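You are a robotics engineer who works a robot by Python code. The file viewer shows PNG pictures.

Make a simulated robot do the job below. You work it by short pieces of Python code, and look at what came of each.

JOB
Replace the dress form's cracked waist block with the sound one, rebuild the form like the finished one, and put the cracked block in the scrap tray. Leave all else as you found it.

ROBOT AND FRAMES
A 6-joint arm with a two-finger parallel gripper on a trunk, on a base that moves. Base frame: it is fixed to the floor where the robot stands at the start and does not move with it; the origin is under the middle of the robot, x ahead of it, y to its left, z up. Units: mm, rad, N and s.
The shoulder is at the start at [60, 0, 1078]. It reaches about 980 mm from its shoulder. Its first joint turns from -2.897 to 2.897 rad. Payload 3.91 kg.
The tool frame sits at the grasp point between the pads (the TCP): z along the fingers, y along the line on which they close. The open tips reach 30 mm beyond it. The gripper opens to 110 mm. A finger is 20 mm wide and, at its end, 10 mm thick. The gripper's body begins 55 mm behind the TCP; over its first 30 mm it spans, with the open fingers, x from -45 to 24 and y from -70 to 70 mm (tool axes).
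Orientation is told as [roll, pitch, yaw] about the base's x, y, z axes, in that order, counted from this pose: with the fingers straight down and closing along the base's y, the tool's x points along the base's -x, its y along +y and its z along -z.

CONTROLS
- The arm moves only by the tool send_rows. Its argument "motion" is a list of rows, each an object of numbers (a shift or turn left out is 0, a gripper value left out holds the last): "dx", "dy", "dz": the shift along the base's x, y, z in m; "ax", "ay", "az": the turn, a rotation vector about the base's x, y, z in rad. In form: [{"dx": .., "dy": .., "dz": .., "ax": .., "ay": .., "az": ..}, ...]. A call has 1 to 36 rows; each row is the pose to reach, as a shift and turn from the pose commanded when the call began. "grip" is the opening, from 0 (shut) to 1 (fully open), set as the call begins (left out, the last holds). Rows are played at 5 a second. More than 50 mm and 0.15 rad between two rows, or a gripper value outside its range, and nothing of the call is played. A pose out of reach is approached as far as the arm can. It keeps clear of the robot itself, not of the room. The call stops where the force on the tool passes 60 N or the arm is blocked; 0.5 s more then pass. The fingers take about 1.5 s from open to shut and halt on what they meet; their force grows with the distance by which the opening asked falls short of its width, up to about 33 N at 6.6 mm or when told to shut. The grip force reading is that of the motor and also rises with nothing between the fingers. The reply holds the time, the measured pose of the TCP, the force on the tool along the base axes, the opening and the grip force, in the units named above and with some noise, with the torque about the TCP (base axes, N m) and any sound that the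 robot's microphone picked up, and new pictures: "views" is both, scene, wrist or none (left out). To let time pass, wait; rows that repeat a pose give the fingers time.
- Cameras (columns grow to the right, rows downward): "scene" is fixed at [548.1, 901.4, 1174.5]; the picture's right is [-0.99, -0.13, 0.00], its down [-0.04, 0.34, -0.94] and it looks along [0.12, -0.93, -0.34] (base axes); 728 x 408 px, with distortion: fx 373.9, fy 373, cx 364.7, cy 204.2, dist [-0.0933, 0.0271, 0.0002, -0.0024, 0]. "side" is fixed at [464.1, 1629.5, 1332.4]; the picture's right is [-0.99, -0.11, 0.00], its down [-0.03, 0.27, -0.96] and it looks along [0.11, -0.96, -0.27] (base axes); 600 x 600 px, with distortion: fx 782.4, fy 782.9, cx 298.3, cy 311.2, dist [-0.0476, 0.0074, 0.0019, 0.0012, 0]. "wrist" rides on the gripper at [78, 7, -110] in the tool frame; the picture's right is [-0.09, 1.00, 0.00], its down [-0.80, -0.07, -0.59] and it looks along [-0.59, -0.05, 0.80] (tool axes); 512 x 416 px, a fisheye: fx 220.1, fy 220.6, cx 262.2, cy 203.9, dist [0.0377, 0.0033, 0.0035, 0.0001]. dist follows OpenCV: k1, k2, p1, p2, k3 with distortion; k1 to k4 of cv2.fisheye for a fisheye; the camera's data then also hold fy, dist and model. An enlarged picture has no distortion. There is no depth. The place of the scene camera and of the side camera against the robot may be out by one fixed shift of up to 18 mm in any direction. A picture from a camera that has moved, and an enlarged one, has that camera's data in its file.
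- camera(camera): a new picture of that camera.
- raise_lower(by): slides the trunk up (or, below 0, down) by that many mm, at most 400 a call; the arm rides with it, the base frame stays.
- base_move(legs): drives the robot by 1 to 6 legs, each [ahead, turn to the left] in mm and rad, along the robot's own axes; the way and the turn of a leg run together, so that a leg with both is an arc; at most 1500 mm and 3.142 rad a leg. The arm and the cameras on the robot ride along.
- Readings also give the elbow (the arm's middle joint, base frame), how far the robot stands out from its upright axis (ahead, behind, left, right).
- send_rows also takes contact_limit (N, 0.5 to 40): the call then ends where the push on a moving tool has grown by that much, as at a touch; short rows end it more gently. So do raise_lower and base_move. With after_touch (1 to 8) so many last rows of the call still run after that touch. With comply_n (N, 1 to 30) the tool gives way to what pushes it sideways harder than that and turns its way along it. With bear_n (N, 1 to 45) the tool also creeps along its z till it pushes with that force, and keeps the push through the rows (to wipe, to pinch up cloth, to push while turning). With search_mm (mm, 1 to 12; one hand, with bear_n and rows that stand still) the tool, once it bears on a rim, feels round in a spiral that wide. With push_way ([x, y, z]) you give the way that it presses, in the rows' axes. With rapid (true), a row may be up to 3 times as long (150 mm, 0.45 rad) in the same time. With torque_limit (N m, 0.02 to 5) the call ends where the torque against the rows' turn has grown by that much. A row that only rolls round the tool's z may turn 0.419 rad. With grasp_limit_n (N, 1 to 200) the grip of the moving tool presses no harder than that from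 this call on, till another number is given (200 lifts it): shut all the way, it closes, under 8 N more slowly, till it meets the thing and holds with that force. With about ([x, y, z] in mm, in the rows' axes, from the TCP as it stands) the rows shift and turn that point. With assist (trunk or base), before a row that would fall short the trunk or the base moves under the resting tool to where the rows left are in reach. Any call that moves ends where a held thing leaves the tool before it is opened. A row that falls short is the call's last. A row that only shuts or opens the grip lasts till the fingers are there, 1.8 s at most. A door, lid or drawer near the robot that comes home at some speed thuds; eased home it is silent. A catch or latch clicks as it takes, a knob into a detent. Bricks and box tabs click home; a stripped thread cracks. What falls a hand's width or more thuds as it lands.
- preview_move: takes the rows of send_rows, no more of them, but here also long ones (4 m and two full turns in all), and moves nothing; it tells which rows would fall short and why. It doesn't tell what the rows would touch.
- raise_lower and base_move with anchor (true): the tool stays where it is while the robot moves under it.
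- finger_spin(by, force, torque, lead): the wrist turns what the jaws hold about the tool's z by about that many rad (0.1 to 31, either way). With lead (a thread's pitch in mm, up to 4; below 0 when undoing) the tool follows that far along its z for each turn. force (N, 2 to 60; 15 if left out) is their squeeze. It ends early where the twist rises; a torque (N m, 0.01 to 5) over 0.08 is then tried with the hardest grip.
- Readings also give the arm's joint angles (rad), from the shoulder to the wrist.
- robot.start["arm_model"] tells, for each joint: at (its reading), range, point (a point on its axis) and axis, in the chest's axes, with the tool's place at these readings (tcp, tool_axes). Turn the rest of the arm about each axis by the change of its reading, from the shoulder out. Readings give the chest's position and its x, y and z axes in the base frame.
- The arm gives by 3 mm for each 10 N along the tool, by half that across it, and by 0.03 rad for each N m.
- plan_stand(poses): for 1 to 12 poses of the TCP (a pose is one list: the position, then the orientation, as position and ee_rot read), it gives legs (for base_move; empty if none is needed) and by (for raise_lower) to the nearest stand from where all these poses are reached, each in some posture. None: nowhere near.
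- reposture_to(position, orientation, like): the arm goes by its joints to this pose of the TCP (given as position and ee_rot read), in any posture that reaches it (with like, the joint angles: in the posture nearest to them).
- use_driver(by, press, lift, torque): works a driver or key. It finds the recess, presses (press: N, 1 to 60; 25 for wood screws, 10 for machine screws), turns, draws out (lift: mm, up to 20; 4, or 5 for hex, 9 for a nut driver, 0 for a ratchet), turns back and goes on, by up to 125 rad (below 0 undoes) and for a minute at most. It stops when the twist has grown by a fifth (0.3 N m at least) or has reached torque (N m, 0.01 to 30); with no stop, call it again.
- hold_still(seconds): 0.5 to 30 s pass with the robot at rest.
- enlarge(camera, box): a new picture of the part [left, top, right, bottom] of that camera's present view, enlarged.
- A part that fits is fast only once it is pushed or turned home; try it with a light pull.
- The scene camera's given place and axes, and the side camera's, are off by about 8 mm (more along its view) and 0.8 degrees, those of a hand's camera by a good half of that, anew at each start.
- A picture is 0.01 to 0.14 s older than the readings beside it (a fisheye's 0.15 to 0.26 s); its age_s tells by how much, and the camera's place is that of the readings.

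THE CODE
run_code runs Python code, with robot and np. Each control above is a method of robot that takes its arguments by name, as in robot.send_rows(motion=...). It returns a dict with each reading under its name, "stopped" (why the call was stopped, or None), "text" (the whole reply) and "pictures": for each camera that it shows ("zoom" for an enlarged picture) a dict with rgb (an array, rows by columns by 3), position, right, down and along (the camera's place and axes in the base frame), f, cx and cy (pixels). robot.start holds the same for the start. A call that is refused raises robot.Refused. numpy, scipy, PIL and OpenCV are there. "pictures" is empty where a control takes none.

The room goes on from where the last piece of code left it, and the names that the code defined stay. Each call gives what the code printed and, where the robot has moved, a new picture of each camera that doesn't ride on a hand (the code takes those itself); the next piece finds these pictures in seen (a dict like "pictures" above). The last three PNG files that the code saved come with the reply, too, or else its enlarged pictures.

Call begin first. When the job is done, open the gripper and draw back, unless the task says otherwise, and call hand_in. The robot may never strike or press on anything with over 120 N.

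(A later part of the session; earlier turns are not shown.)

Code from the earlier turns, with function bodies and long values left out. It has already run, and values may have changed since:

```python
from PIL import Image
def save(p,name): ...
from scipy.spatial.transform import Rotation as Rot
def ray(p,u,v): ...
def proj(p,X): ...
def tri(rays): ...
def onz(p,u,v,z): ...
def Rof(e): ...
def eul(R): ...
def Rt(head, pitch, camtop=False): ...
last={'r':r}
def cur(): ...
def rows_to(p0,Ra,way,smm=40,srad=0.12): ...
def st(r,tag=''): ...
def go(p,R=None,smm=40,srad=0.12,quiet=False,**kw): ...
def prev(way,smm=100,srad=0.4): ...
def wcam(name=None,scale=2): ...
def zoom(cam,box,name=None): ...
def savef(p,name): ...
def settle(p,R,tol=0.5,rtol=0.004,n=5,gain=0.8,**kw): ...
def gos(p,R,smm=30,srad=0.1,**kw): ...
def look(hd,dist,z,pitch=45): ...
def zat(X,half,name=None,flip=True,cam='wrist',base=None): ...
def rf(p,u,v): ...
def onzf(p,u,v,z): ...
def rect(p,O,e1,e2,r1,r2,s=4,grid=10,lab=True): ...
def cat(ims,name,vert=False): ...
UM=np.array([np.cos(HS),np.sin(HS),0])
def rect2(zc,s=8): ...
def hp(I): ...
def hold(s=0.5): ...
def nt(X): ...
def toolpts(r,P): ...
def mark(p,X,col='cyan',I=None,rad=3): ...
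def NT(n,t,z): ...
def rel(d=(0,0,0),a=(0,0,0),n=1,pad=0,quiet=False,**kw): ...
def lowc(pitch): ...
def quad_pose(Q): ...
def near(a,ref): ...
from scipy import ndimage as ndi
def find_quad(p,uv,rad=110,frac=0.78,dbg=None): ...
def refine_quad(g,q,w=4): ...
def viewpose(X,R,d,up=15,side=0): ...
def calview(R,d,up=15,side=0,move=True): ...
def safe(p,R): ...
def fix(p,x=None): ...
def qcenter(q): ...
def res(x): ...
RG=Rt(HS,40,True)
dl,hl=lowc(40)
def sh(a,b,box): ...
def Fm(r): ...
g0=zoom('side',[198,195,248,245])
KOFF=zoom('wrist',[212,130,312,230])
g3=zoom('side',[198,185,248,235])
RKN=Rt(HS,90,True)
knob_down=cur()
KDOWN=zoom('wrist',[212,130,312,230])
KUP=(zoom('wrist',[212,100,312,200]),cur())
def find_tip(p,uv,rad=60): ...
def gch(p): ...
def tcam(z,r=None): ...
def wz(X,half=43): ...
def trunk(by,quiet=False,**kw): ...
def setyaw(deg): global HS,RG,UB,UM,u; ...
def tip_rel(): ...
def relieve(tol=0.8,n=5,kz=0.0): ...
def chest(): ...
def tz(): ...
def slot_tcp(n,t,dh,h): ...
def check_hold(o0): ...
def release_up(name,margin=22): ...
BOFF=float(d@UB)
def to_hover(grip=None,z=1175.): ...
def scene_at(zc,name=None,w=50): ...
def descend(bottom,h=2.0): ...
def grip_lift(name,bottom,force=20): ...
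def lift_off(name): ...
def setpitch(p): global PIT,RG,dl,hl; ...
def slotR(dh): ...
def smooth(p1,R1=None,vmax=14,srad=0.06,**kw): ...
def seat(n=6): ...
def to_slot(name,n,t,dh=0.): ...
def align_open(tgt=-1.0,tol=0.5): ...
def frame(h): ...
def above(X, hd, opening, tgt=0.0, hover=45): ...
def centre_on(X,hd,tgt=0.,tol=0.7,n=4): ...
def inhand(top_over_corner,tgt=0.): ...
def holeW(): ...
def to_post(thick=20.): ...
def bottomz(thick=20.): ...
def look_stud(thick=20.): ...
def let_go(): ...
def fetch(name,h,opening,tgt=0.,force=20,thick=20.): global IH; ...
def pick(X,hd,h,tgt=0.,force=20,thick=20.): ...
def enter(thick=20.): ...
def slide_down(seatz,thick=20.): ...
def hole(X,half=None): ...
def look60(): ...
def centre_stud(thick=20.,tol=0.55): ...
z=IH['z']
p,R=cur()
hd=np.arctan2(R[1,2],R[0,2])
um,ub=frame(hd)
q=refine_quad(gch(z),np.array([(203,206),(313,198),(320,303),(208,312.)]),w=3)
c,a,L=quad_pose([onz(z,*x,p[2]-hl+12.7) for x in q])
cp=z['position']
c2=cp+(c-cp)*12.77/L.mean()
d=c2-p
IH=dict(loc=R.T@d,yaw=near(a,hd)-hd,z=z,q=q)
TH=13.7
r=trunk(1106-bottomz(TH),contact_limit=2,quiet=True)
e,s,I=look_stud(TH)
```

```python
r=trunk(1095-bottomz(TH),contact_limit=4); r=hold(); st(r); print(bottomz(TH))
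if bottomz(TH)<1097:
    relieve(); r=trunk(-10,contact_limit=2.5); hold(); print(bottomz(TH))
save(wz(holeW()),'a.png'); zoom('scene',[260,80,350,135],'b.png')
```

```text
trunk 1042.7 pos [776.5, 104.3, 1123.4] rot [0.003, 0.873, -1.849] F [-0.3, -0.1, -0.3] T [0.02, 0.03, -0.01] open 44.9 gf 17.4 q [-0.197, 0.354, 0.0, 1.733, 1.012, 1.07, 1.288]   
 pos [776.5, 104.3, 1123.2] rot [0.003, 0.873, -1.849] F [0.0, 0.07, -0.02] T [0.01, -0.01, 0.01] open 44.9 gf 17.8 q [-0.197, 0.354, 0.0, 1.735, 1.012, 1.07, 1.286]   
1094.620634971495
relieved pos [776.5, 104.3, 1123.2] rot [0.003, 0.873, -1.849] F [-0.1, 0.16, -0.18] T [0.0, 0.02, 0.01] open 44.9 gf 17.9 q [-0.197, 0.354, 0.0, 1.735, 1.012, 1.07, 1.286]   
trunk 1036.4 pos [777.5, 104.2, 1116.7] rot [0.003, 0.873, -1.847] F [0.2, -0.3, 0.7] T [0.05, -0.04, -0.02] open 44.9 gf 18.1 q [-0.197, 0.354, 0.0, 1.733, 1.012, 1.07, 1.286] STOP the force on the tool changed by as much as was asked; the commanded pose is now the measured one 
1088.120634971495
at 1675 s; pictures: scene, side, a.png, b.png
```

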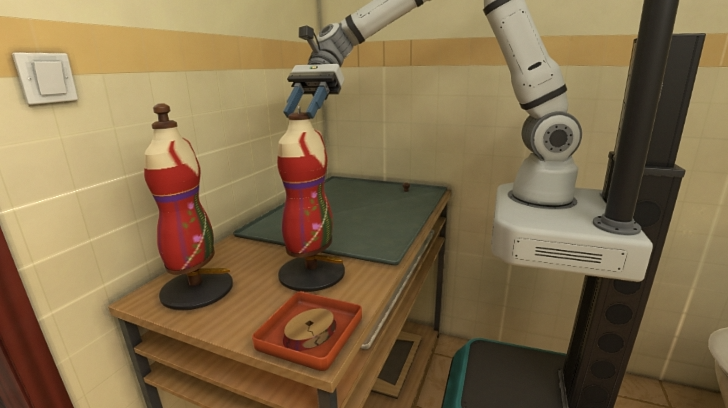

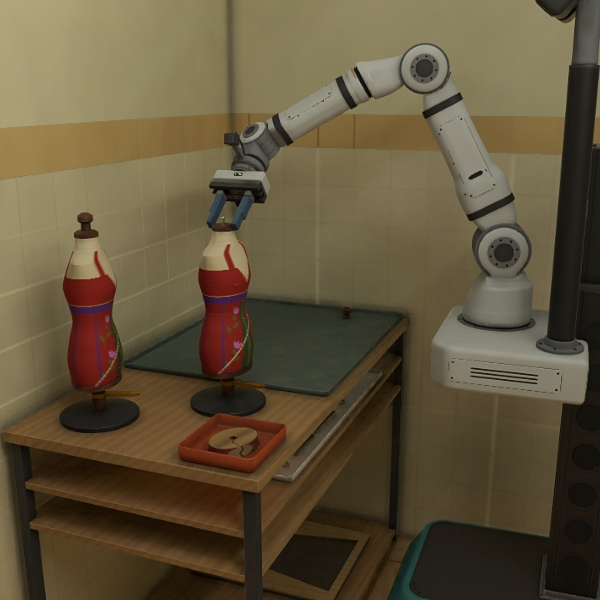

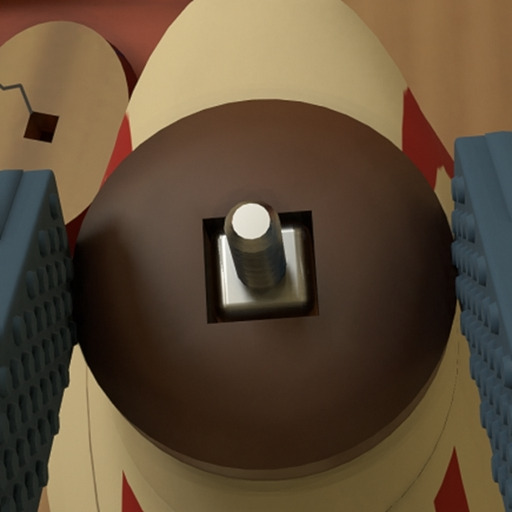

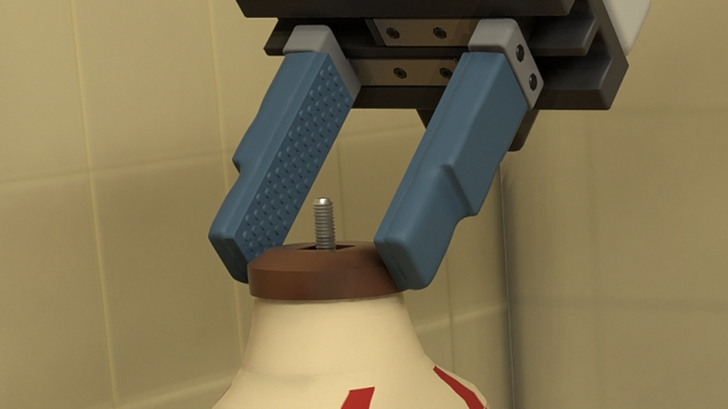

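```python
let_go(); g4=zoom('side',[198,185,248,235]); save(g4,'c.png')
go(NT(700,10,1175),RG,quiet=True,smm=25); trunk(959-chest())
go([600,-350,950],RKN,quiet=True,grip=0.47)
pk=knob_down[0]
go(pk+[0,0,110],RKN,quiet=True,smm=20); go(pk+[0,0,60],RKN,quiet=True,smm=10); st(hold())
ku=zoom('wrist',[212,100,312,200])
cat([Image.fromarray(k['rgb']).point(lambda v:min(255,int(v*1.8))) for k in (ku,KUP[0])],'a.png')
```

```text
trunk 961.5 pos [680.8, -166.5, 1042.1] rot [0.003, 0.874, -1.848] F [-0.4, -0.1, 0.1] T [-0.05, -0.02, -0.01] open 64.6 gf 0.0 q [0.372, 0.342, 0.0, 1.754, 0.822, 1.461, 0.969]   
 pos [566.3, -529.8, 828.6] rot [0.006, 0.004, -1.876] F [-0.04, 0.18, -0.09] T [-0.01, 0.01, 0.01] open 52.1 gf 0.0 q [0.735, 0.735, 0.0, 1.504, 0.007, 0.901, 0.902]
at 1692 s; pictures: scene, side, c.png, a.png
```

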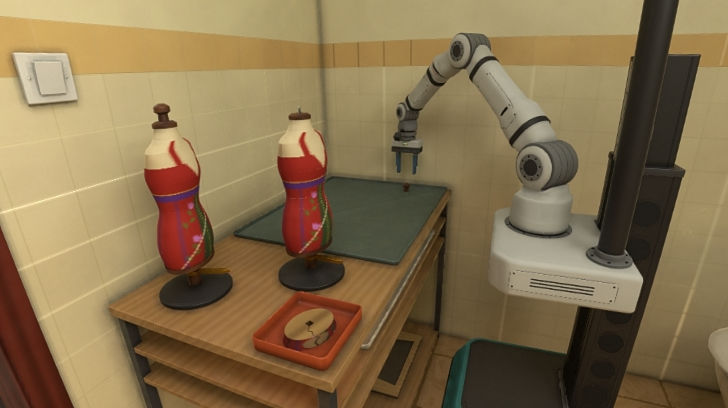

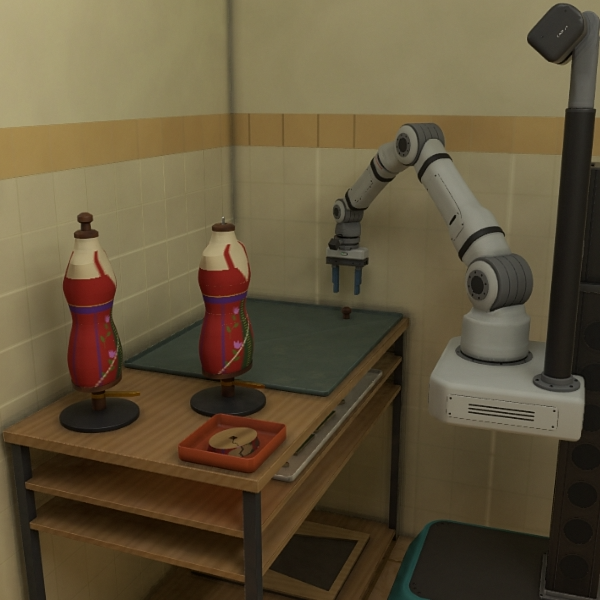

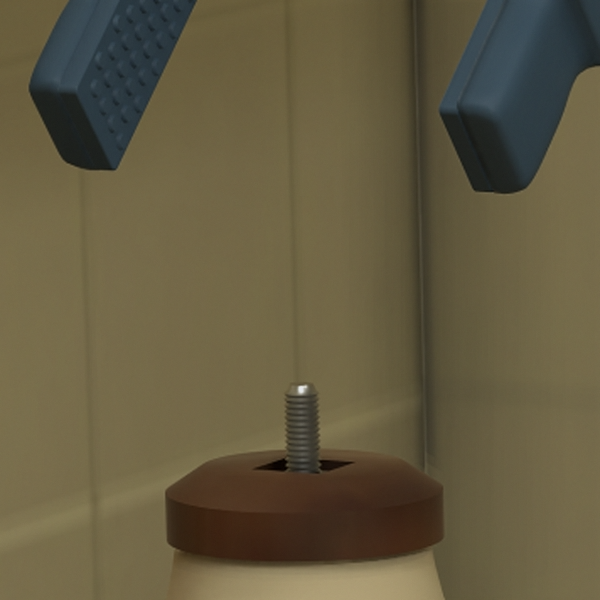

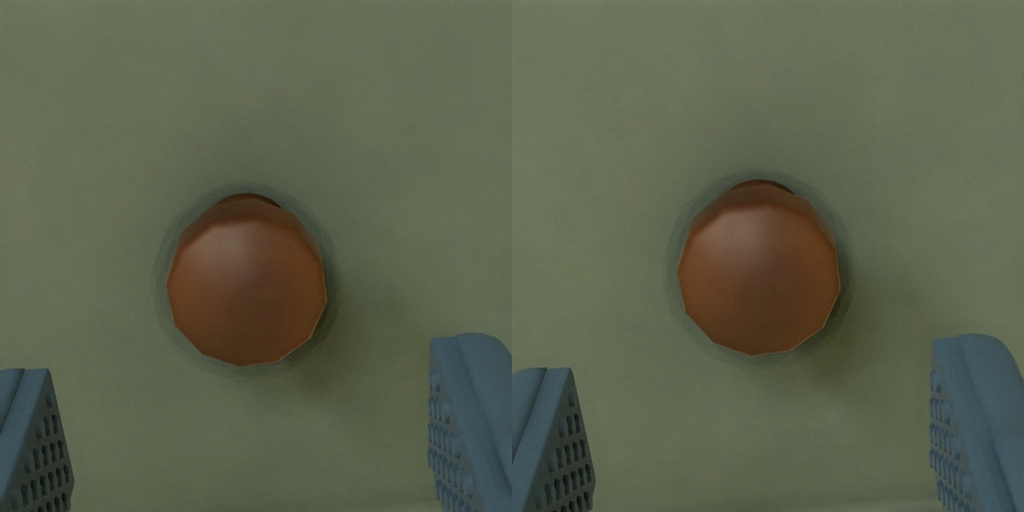

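```python
w=Rot.from_matrix(RKN@cur()[1].T).as_rotvec(); rel(-UM*1.8,a=w*0.7,n=2,pad=2)
r=trunk(766.5-tz(),contact_limit=2.5); hold()
def knobmask(k):
    a=k['rgb'].astype(int); m=(a[...,0]>a[...,1]*1.15+2); m=ndi.binary_opening(m,iterations=2); lab,n=ndi.label(m); i=np.argmax(np.bincount(lab.ravel())[1:])+1
    m=ndi.binary_fill_holes(lab==i); ys,xs=np.nonzero(m); return xs.min(),xs.max(),ys.min(),ys.max()
kd=zoom('wrist',[212,130,312,230]); print(knobmask(kd),knobmask(KDOWN))
cat([Image.fromarray(k['rgb']).point(lambda v:min(255,int(v*1.8))) for k in (kd,KDOWN,KOFF)],'a.png')
```

```text
pos [564.9, -532.9, 829.3] rot [-0.004, 0.002, -1.873] F [-0.04, 0.11, 0.27] T [0.0, -0.01, -0.02] open 52.1 gf 0.0 q [0.735, 0.738, 0.0, 1.494, -0.003, 0.911, 0.909]   
trunk 901.9 pos [565.6, -533.0, 766.8] rot [-0.004, 0.002, -1.873] F [0.4, 0.9, 0.0] T [-0.02, 0.02, 0.0] open 52.1 gf 0.1 q [0.735, 0.742, 0.0, 1.494, -0.003, 0.909, 0.908]   
(np.int64(126), np.int64(352), np.int64(152), np.int64(402)) (np.int64(132), np.int64(351), np.int64(153), np.int64(403))
at 1698 s; pictures: scene, side, a.png
```

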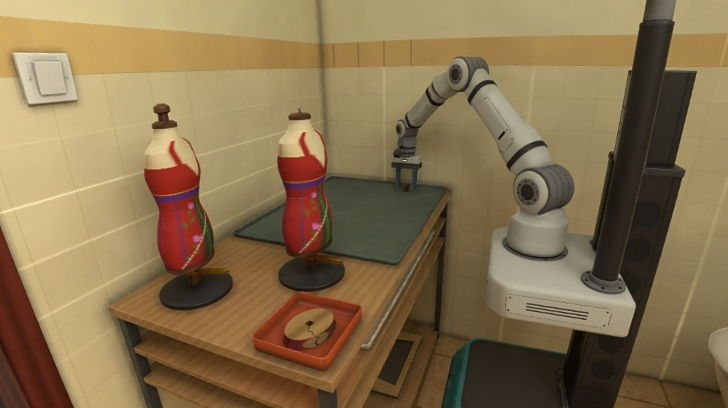

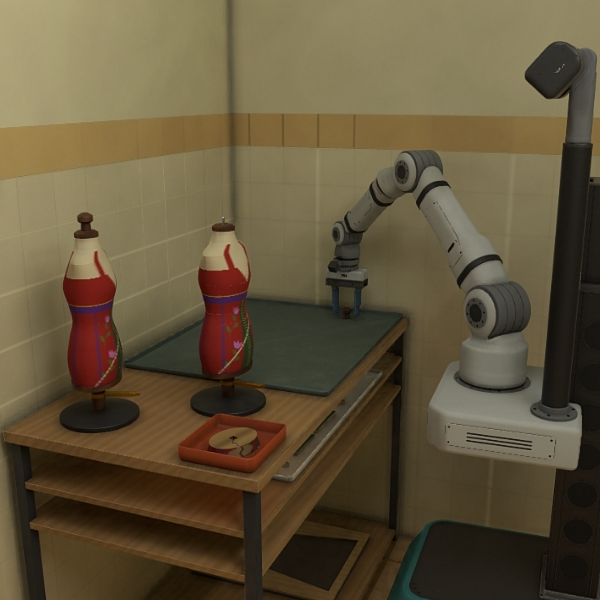

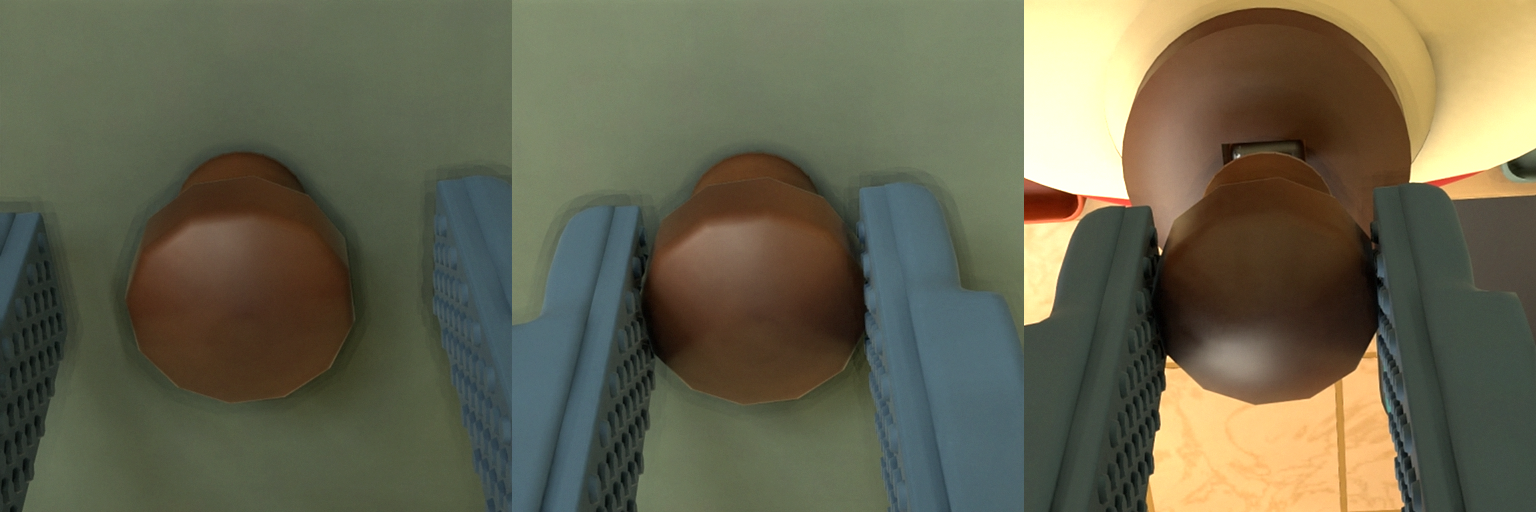

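```python
r=rel(n=1,pad=7,grip=0.0,grasp_limit_n=20); o0=r['opening']
trunk(60,contact_limit=5); check_hold(o0)
go([600,-350,950],RKN,quiet=True,smm=25)
go([640,-200,1150],Rt(-0.2,90),quiet=True,smm=25)
go([680,-50,1190],Rt(1.4,90),quiet=True,smm=25)
RS=Rt(2.86,90)
go([700,0,1190],RS,quiet=True,smm=25); check_hold(o0)
smooth([781.2,121.4,1190],RS); rel(n=1,pad=1,quiet=True)
for i in range(3):
    hold(); w=Rot.from_matrix(RS@cur()[1].T).as_rotvec(); e=np.array([781.2,121.4,1190])-cur()[0]; print(e,w*1000)
    if np.abs(w).max()<0.005 and np.abs(e).max()<1.5: break
    rel(e*0.6,a=w*0.7,n=2,pad=2,quiet=True)
trunk(1162-tz(),contact_limit=2); hold()
ks=zoom('side',[198,185,248,235]); kw=zoom('wrist',[212,130,312,230]); print(knobmask(kw))
cat([Image.fromarray(k['rgb']).point(lambda v:min(255,int(v*1.5))) for k in (ks,g3)],'a.png')
cat([Image.fromarray(k['rgb']).point(lambda v:min(255,int(v*1.8))) for k in (kw,KOFF)],'b.png')
```

```text
pos [566.1, -533.4, 766.6] rot [-0.004, 0.002, -1.873] F [-0.04, 0.01, -0.04] T [0.01, 0.0, 0.01] open 28.4 gf 19.2 q [0.735, 0.744, 0.0, 1.491, -0.003, 0.909, 0.909]   
trunk 958.0 pos [564.2, -532.2, 824.9] rot [-0.004, 0.002, -1.873] F [-0.2, -0.8, 0.8] T [-0.01, 0.01, -0.01] open 28.4 gf 19.9 q [0.737, 0.737, 0.0, 1.494, -0.003, 0.915, 0.908]   
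[ 0.5 -0.9 -1.2] [ 0.83  2.88 -4.  ]
trunk 929.7 pos [782.7, 123.3, 1160.6] rot [0.0, 0.003, 2.864] F [-0.4, 0.4, -1.1] T [0.05, 0.01, 0.0] open 28.4 gf 20.0 q [-0.496, 0.497, 0.0, 0.897, -0.002, 1.745, -2.604]   
(np.int64(0), np.int64(511), np.int64(0), np.int64(511))
at 1725 s; pictures: scene, side, a.png, b.png
```

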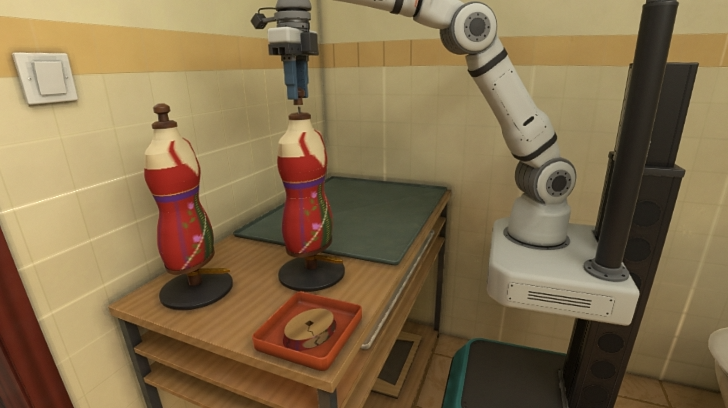

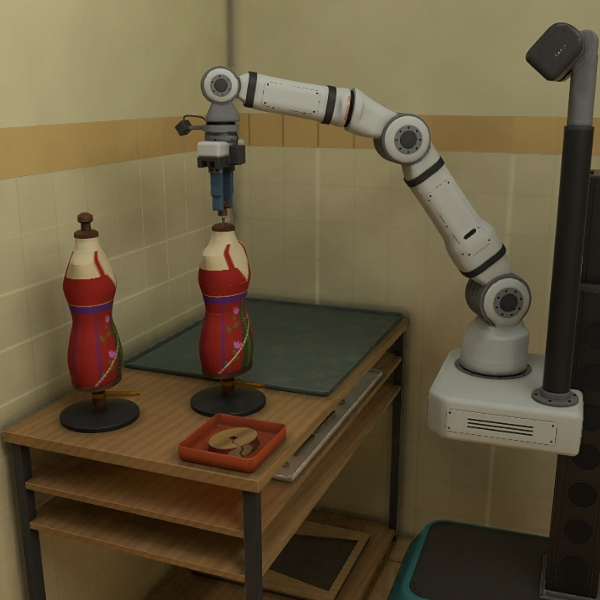

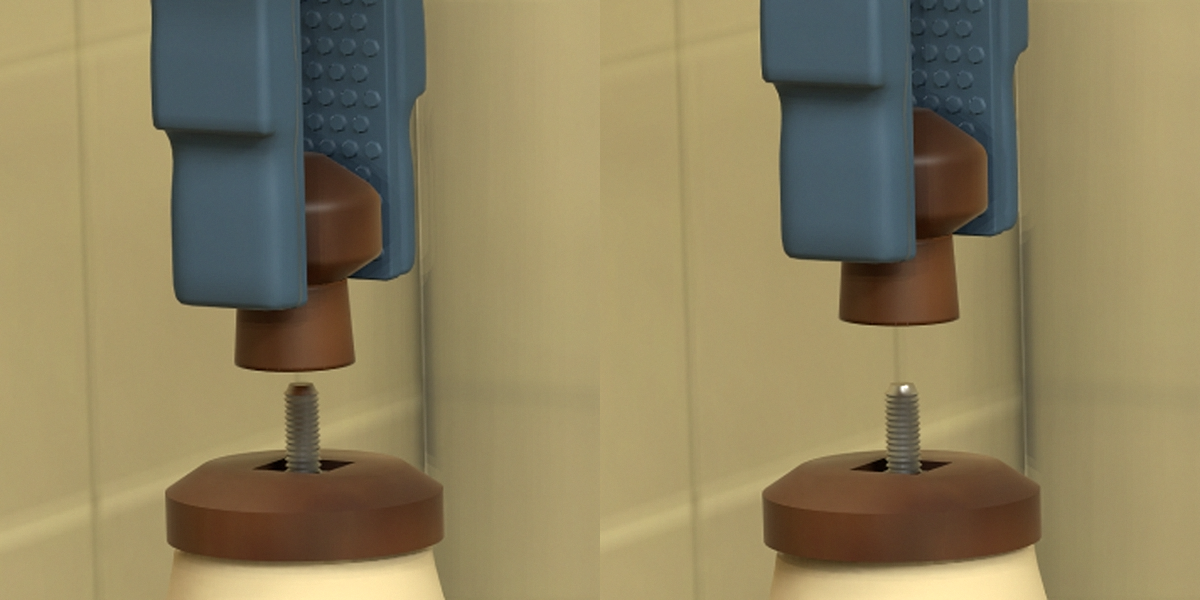

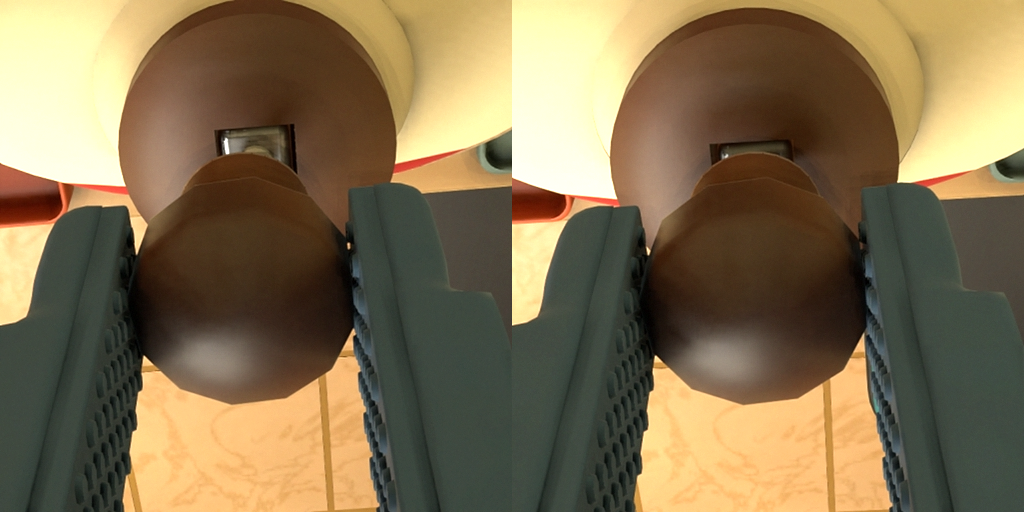

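```python
rel([-0.9,-0.9,0],n=2,pad=3)
ks=zoom('side',[198,185,248,235]); kw=zoom('wrist',[212,130,312,230])
cat([Image.fromarray(k['rgb']).point(lambda v:min(255,int(v*1.5))) for k in (ks,zoom('scene',[265,88,335,128]))],'a.png')
cat([Image.fromarray(k['rgb']).point(lambda v:min(255,int(v*1.8))) for k in (kw,KOFF)],'b.png')
```

```text
pos [781.5, 121.3, 1160.6] rot [0.0, 0.003, 2.864] F [-0.02, -0.06, -0.41] T [-0.02, 0.0, -0.05] open 28.4 gf 20.3 q [-0.494, 0.494, 0.0, 0.904, -0.002, 1.742, -2.604]
at 1726 s; pictures: scene, side, a.png, b.png
```

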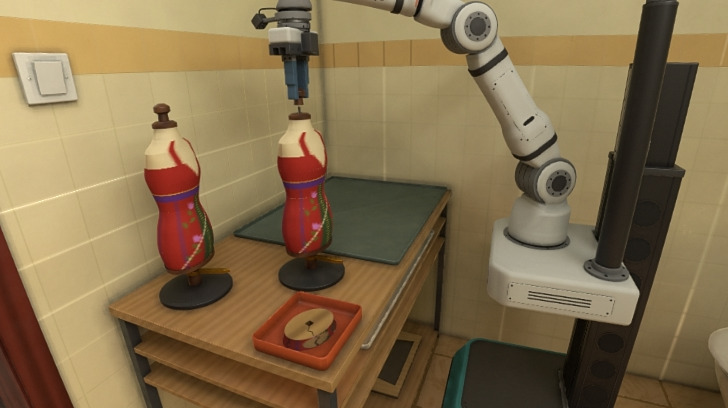

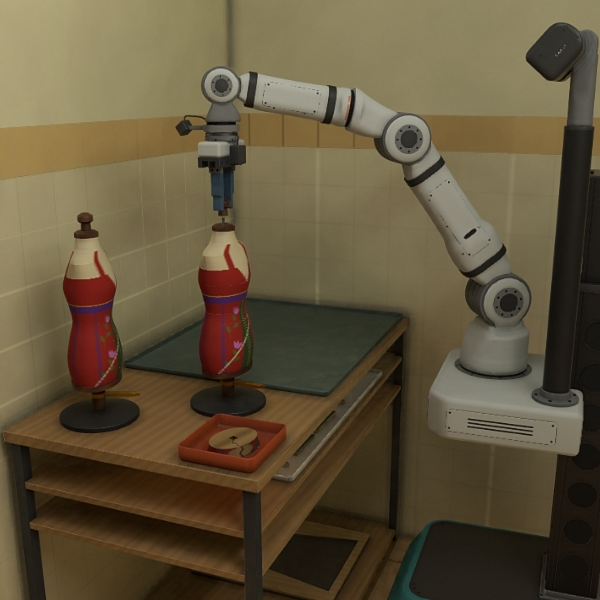

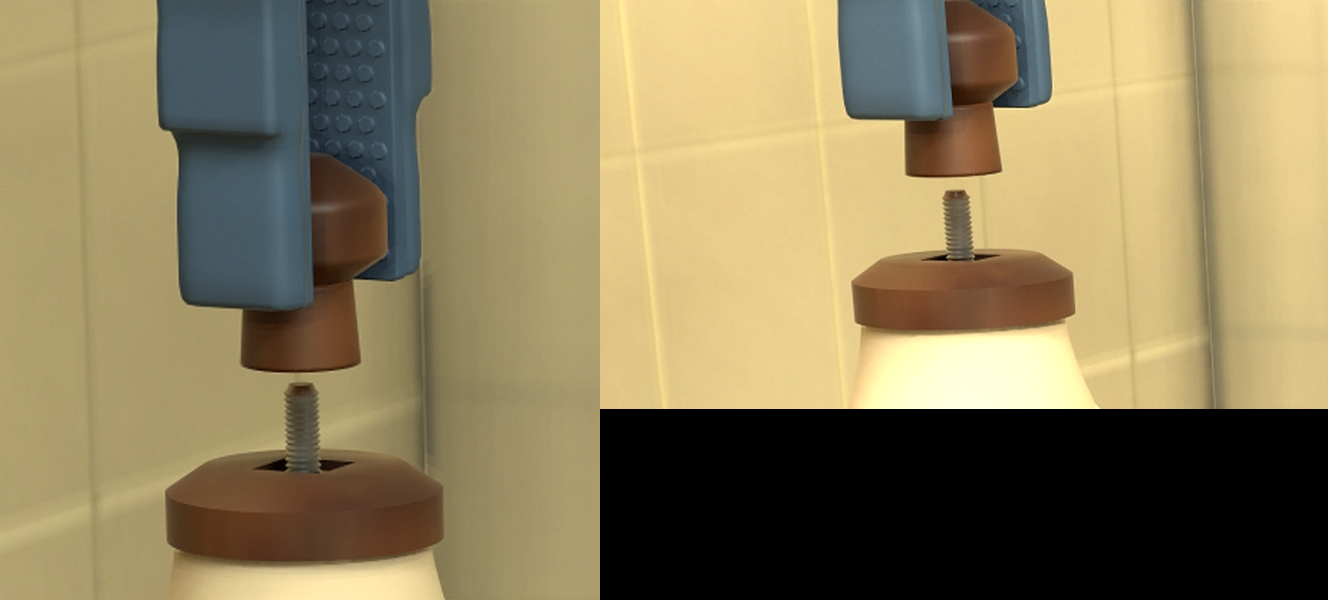

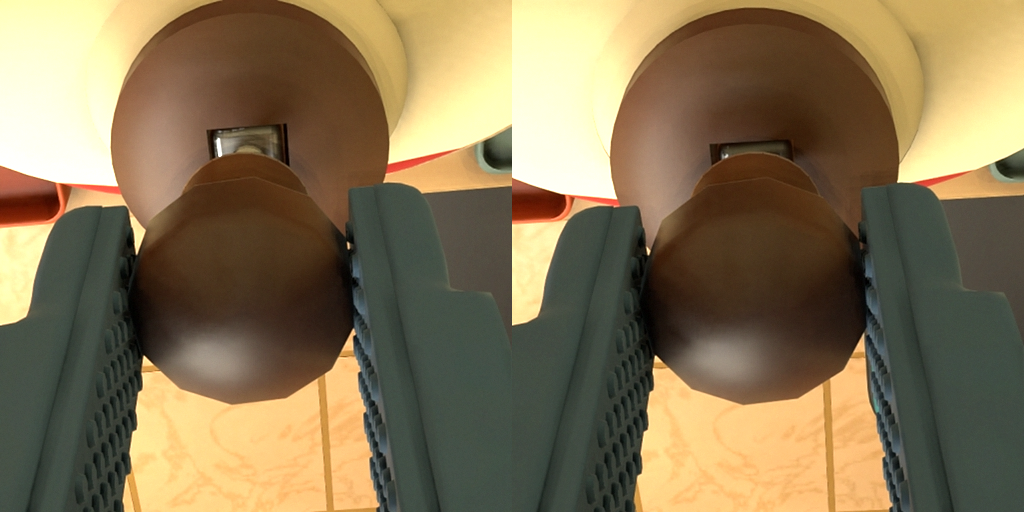

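```python
r=trunk(-16,contact_limit=2.5); r=hold(1); st(r)
ks=zoom('side',[198,195,248,245]); save(ks,'a.png')
```

```text
trunk 916.3 pos [781.0, 121.5, 1148.0] rot [0.0, 0.004, 2.864] F [0.0, -0.8, 0.5] T [0.01, 0.03, -0.01] open 28.4 gf 19.9 q [-0.492, 0.496, 0.0, 0.897, -0.002, 1.747, -2.606] STOP the force on the tool changed by as much as was asked; the commanded pose is now the measured one 
 pos [781.0, 121.5, 1148.0] rot [0.0, 0.003, 2.864] F [-0.64, -0.14, 0.96] T [0.0, -0.01, 0.0] open 28.4 gf 19.7 q [-0.492, 0.496, 0.0, 0.897, -0.002, 1.747, -2.606]
at 1728 s; pictures: scene, side, a.png
```

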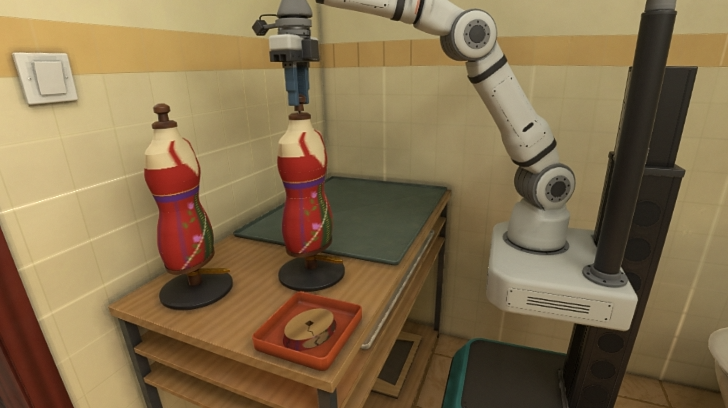

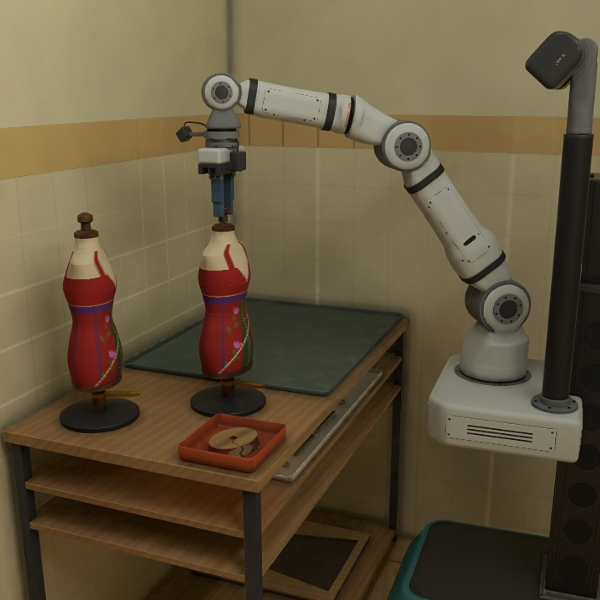

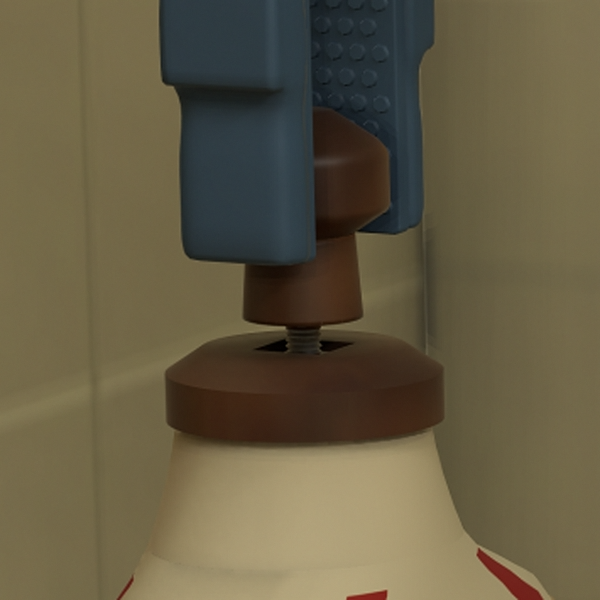

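```python
rel([0,0,-0.4],n=1,pad=3)
for i in range(17):
    F=Fm(last['r']); d=np.clip((F-[0,0,2.0])*[0.1,0.1,0.15],-0.4,0.4)+[0,0,-0.045]
    r=rel(d,a=[0,0,-0.28],n=2,pad=3,quiet=True); print(r['position'],r['ee_rot'][2],Fm(r),r['wrist_torque'])
    if abs(r['wrist_torque'][2])>0.2 or np.abs(Fm(r)).max()>9: break
ks2=zoom('side',[198,195,248,245]); cat([Image.fromarray(k['rgb']).point(lambda v:min(255,int(v*1.5))) for k in (ks,ks2)],'a.png')
```

```text
pos [781.0, 121.5, 1148.0] rot [0.0, 0.003, 2.864] F [-0.13, -0.16, 0.51] T [0.01, -0.01, 0.0] open 28.4 gf 19.4 q [-0.492, 0.496, 0.0, 0.897, -0.002, 1.747, -2.606]   
[781.1, 121.6, 1148.0] 2.584 [-0.22  0.18  0.71] [0.02, 0.02, 0.04]
[781.1, 121.7, 1148.0] 2.304 [0.69 2.24 2.95] [0.04, 0.05, 0.04]
[781.2, 121.9, 1147.9] 2.018 [3.31 0.96 3.92] [-0.02, 0.06, 0.04]
[781.5, 122.0, 1147.9] 1.742 [0.22 0.36 3.16] [-0.01, 0.02, 0.02]
[782.5, 122.7, 1148.5] 1.466 [-0.12  0.16  0.89] [-0.02, 0.0, 0.01]
[782.7, 122.6, 1148.5] 1.185 [3.36 2.21 1.25] [0.05, 0.03, 0.02]
[782.9, 122.6, 1148.4] 0.899 [ 3.36 -1.56  3.38] [0.03, 0.01, 0.05]
[783.0, 122.5, 1148.4] 0.621 [ 2.85 -2.03  1.06] [0.04, 0.03, 0.06]
[782.2, 121.8, 1147.8] 0.339 [2.81 0.08 1.1 ] [0.02, -0.05, 0.02]
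[782.2, 121.5, 1147.8] 0.066 [ 3.06 -0.01  1.25] [0.0, -0.06, 0.0]
[782.2, 121.4, 1147.7] -0.223 [ 0.51 -1.78  2.6 ] [-0.07, 0.03, 0.06]
[783.9, 119.3, 1147.3] -0.491 [-0.17 -2.69  1.11] [-0.08, -0.01, 0.01]
[783.8, 119.1, 1147.2] -0.775 [-0.28 -3.11  0.55] [-0.07, -0.01, 0.04]
[783.8, 118.8, 1147.2] -1.056 [-3.36  0.44  0.05] [0.06, 0.04, 0.03]
[783.2, 119.2, 1147.0] -1.338 [0.2  1.27 3.06] [-0.01, -0.02, 0.01]
[783.0, 119.4, 1147.0] -1.617 [-0.41 -0.26  0.59] [0.03, 0.02, 0.01]
[782.8, 119.5, 1147.0] -1.892 [-2.61 -2.31  2.17] [-0.02, 0.08, 0.05]
at 1748 s; pictures: scene, side, a.png
```

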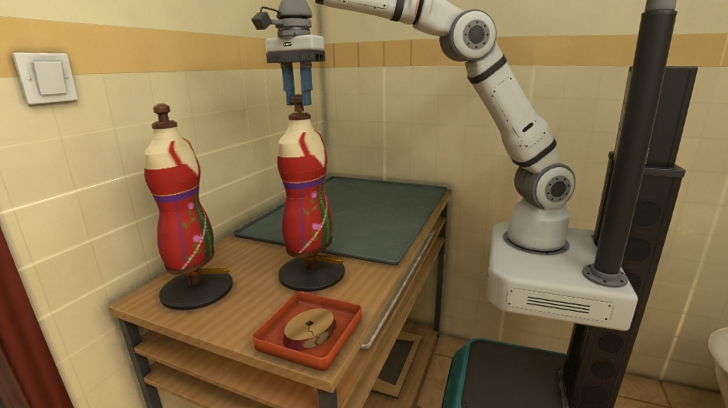

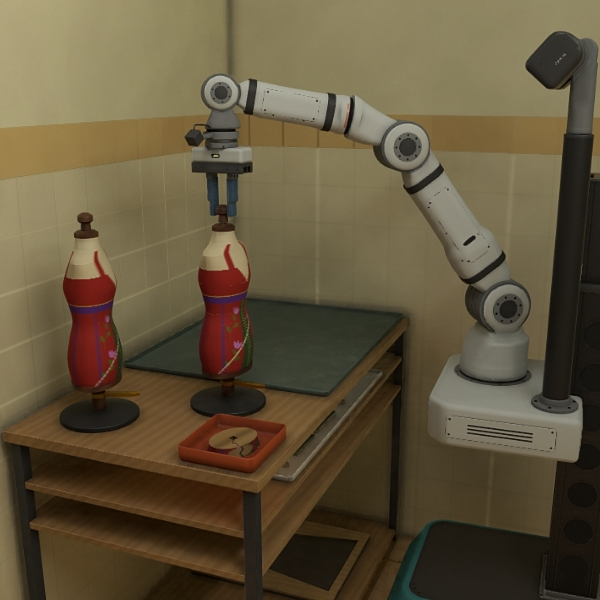

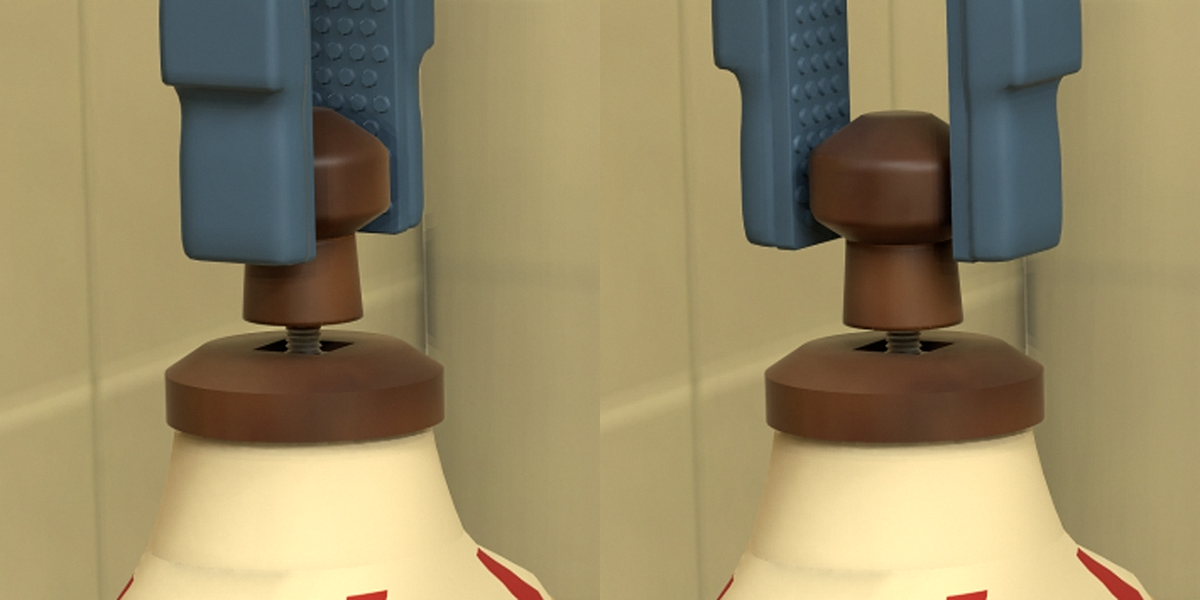

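```python
r=rel([-0.3,-0.3,0],n=1,pad=2,quiet=True)
r=rel([0,0,3],n=5,contact_limit=4.0); assert r['stopped']
r=rel([0,0,-0.4],n=1,pad=2)
r=rel(n=1,pad=3,grip=0.4)
r=rel([0,0,0],a=[0,0,2.2],n=16,pad=2)
ks=zoom('side',[198,185,248,235]); kw=zoom('wrist',[212,130,312,230])
cat([Image.fromarray(k['rgb']).point(lambda v:min(255,int(v*1.6))) for k in (ks,kw)],'a.png')
```

```text
pos [782.9, 119.5, 1147.0] rot [-0.002, -0.001, -1.892] F [-2.6, -2.1, 0.4] T [-0.06, 0.05, 0.05] open 28.4 gf 19.2 q [-0.49, 0.501, 0.0, 0.892, 0.0, 1.751, 2.149] STOP stopped in row 3: the force on the tool changed by as much as was asked; the commanded pose now lies on the row's line, as far along as the tool got 
 pos [782.9, 119.5, 1147.0] rot [-0.002, -0.001, -1.892] F [-2.52, -2.82, 1.73] T [-0.08, 0.07, 0.03] open 28.4 gf 19.4 q [-0.49, 0.501, 0.0, 0.892, 0.0, 1.751, 2.149]   
 pos [783.0, 119.4, 1146.7] rot [-0.002, 0.001, -1.892] F [0.11, 0.03, 0.2] T [-0.04, 0.0, 0.0] open 44.2 gf 0.2 q [-0.489, 0.497, 0.0, 0.895, 0.002, 1.747, 2.149]   
 pos [782.5, 119.5, 1145.4] rot [0.002, 0.002, 0.307] F [-0.31, 0.08, 0.13] T [-0.03, -0.04, 0.02] open 44.2 gf 0.0 q [-0.49, 0.499, 0.0, 0.897, 0.002, 1.747, -0.051]
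at 1756 s; pictures: scene, side, a.png
```

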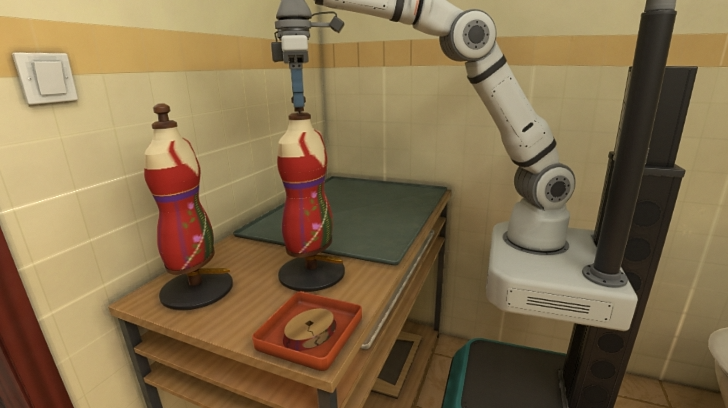

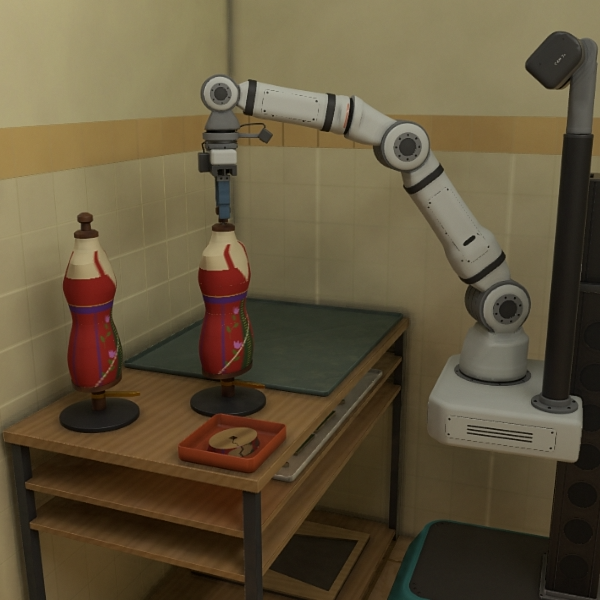

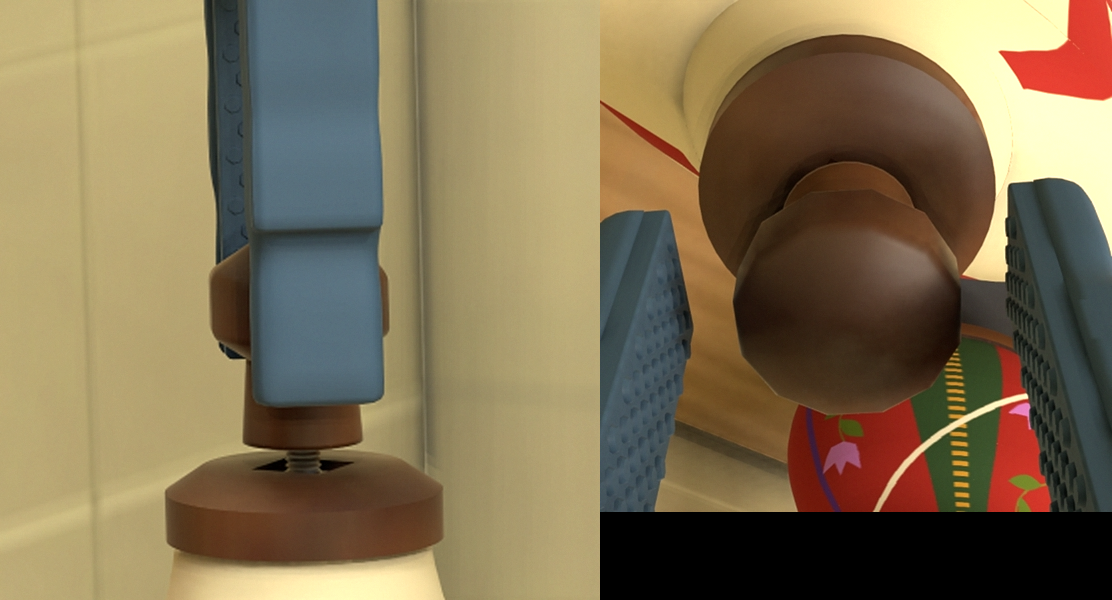

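```python
r=robot.finger_spin(by=27,force=15,torque=0.33,lead=1.0); last['r']=r; print(r['text'])
ks=zoom('side',[198,195,248,245])
cat([Image.fromarray(k['rgb']).point(lambda v:min(255,int(v*1.5))) for k in (ks,g0)],'a.png')
```

```text
time_s: 1815.3
position: [781.2, 119.5, 1142.6]
ee_rot: [-0.008, 0.003, -2.32]
force: [0.1, 0.2, -0.2]
mean force: [-0.16, 0.04, -0.27]
wrist_torque: [-0.01, 0.0, 0.01]
opening: 44.7
grip_force: 0.0
joint angles: [-0.489, 0.496, 0.0, 0.911, 0.009, 1.735, 2.576]
elbow: [436.6, 30.6, 1250.6]
trunk travel left (down, up): [-342.0, 268.0]
robot x, y, heading: [163.1, -12.6, -0.239]
stands out: [642.0, 260.0, 364.0, 263.0]
chest position: [161.7, -13.9, 916.4]
chest axes: [[0.9728, -0.2314, -0.0002], [0.2314, 0.9728, -0.0001], [0.0002, 0.0, 1.0]]
fingers rolled: 18.326
strokes: 7
at 1815 s; pictures: scene, side, a.png
```

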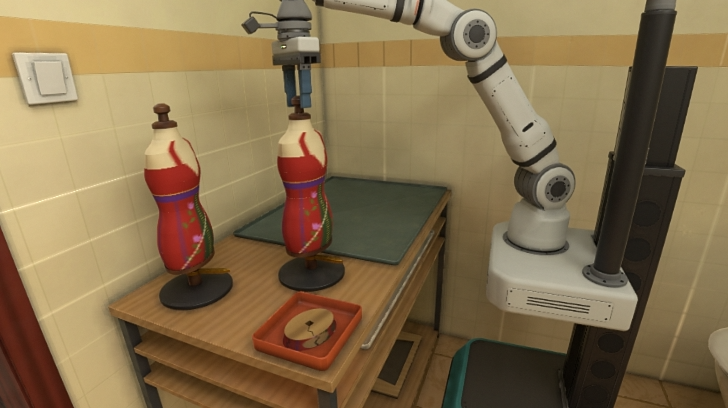

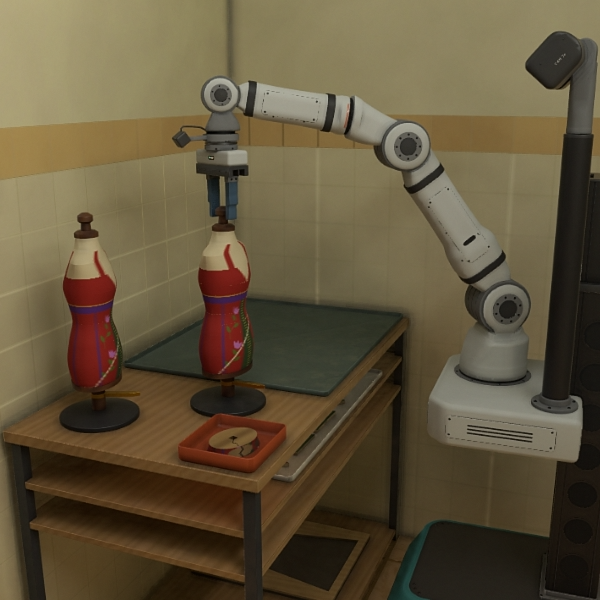

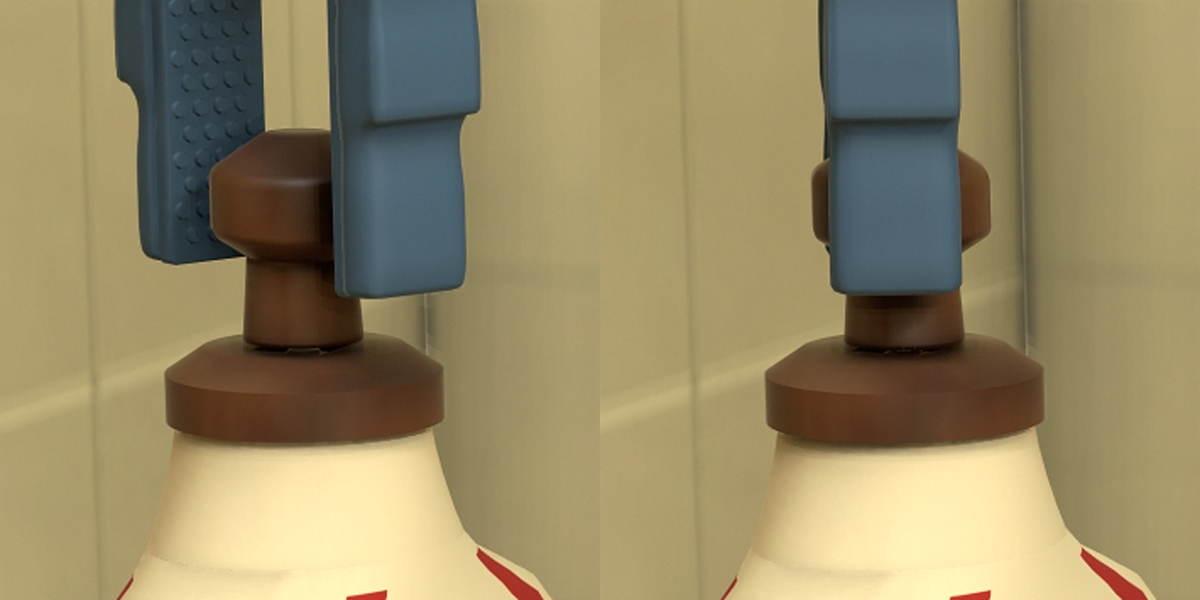

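```python
r=rel([0,0,0],a=[0,0,3.9],n=28,pad=2,grip=0.4)
r=rel(n=1,pad=6,grip=0.0,grasp_limit_n=200)
tot=0
for i in range(45):
    F=Fm(last['r']); Tz=last['r']['wrist_torque'][2]
    stp=0.15 if Tz<0.09 else 0.04
    d=np.clip(F*[0.1,0.1,0.15],-0.4,0.4)+[0,0,-0.16*stp]
    r=rel(d,a=[0,0,-stp],n=2,pad=3,quiet=True); tot+=stp; print(round(tot,2),Fm(r),r['wrist_torque'][2])
    if r['wrist_torque'][2]>0.33 or np.abs(Fm(r)).max()>10 or tot>3.6: break
ks=zoom('side',[198,195,248,245])
cat([Image.fromarray(k['rgb']).point(lambda v:min(255,int(v*1.5))) for k in (ks,g0)],'a.png')
```

```text
pos [781.0, 119.6, 1142.5] rot [-0.003, 0.003, 1.582] F [-0.03, 0.01, -0.21] T [-0.01, 0.0, 0.0] open 44.7 gf 0.1 q [-0.492, 0.49, 0.0, 0.922, -0.003, 1.728, -1.323]   
 pos [781.5, 119.6, 1142.1] rot [-0.003, 0.003, 1.582] F [0.36, -0.03, 0.23] T [-0.05, 0.03, 0.02] open 28.0 gf 33.1 q [-0.492, 0.492, 0.0, 0.92, -0.003, 1.728, -1.323]   
0.15 [-0.41 -0.21 -0.03] 0.03
0.3 [ 1.02 -0.08 -2.24] 0.04
0.45 [-0.97 -0.15 -0.24] -0.02
0.6 [-1.61 -0.33 -0.14] 0.0
0.75 [-1.86 -0.27  0.31] 0.01
0.9 [-1.72 -0.17  0.  ] -0.01
1.05 [ 0.58 -0.15 -2.01] 0.01
1.2 [-1.83 -0.05  0.15] 0.0
1.35 [1.22 0.58 0.12] 0.04
1.5 [1.93 0.62 0.15] 0.0
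1.65 [-1.28  0.26 -0.01] 0.08
1.8 [ 1.01 -0.32 -2.44] 0.19
1.84 [ 2.11  0.36 -0.04] 0.14
1.88 [1.99 1.89 0.17] 0.24
1.92 [-0.7   0.16 -0.12] 0.25
1.96 [-0.81 -0.12  0.34] 0.26
2.0 [-0.72  0.01 -0.17] 0.3
2.04 [-1.34 -0.29 -0.37] 0.29
2.08 [1.78 0.08 0.11] 0.28
2.12 [-0.97 -2.9  -0.09] 0.3
2.16 [1.47 0.61 0.25] 0.29
2.2 [-1.71  2.62 -0.21] 0.29
2.24 [-0.22  3.98  0.34] 0.43
at 1850 s; pictures: scene, side, a.png
```

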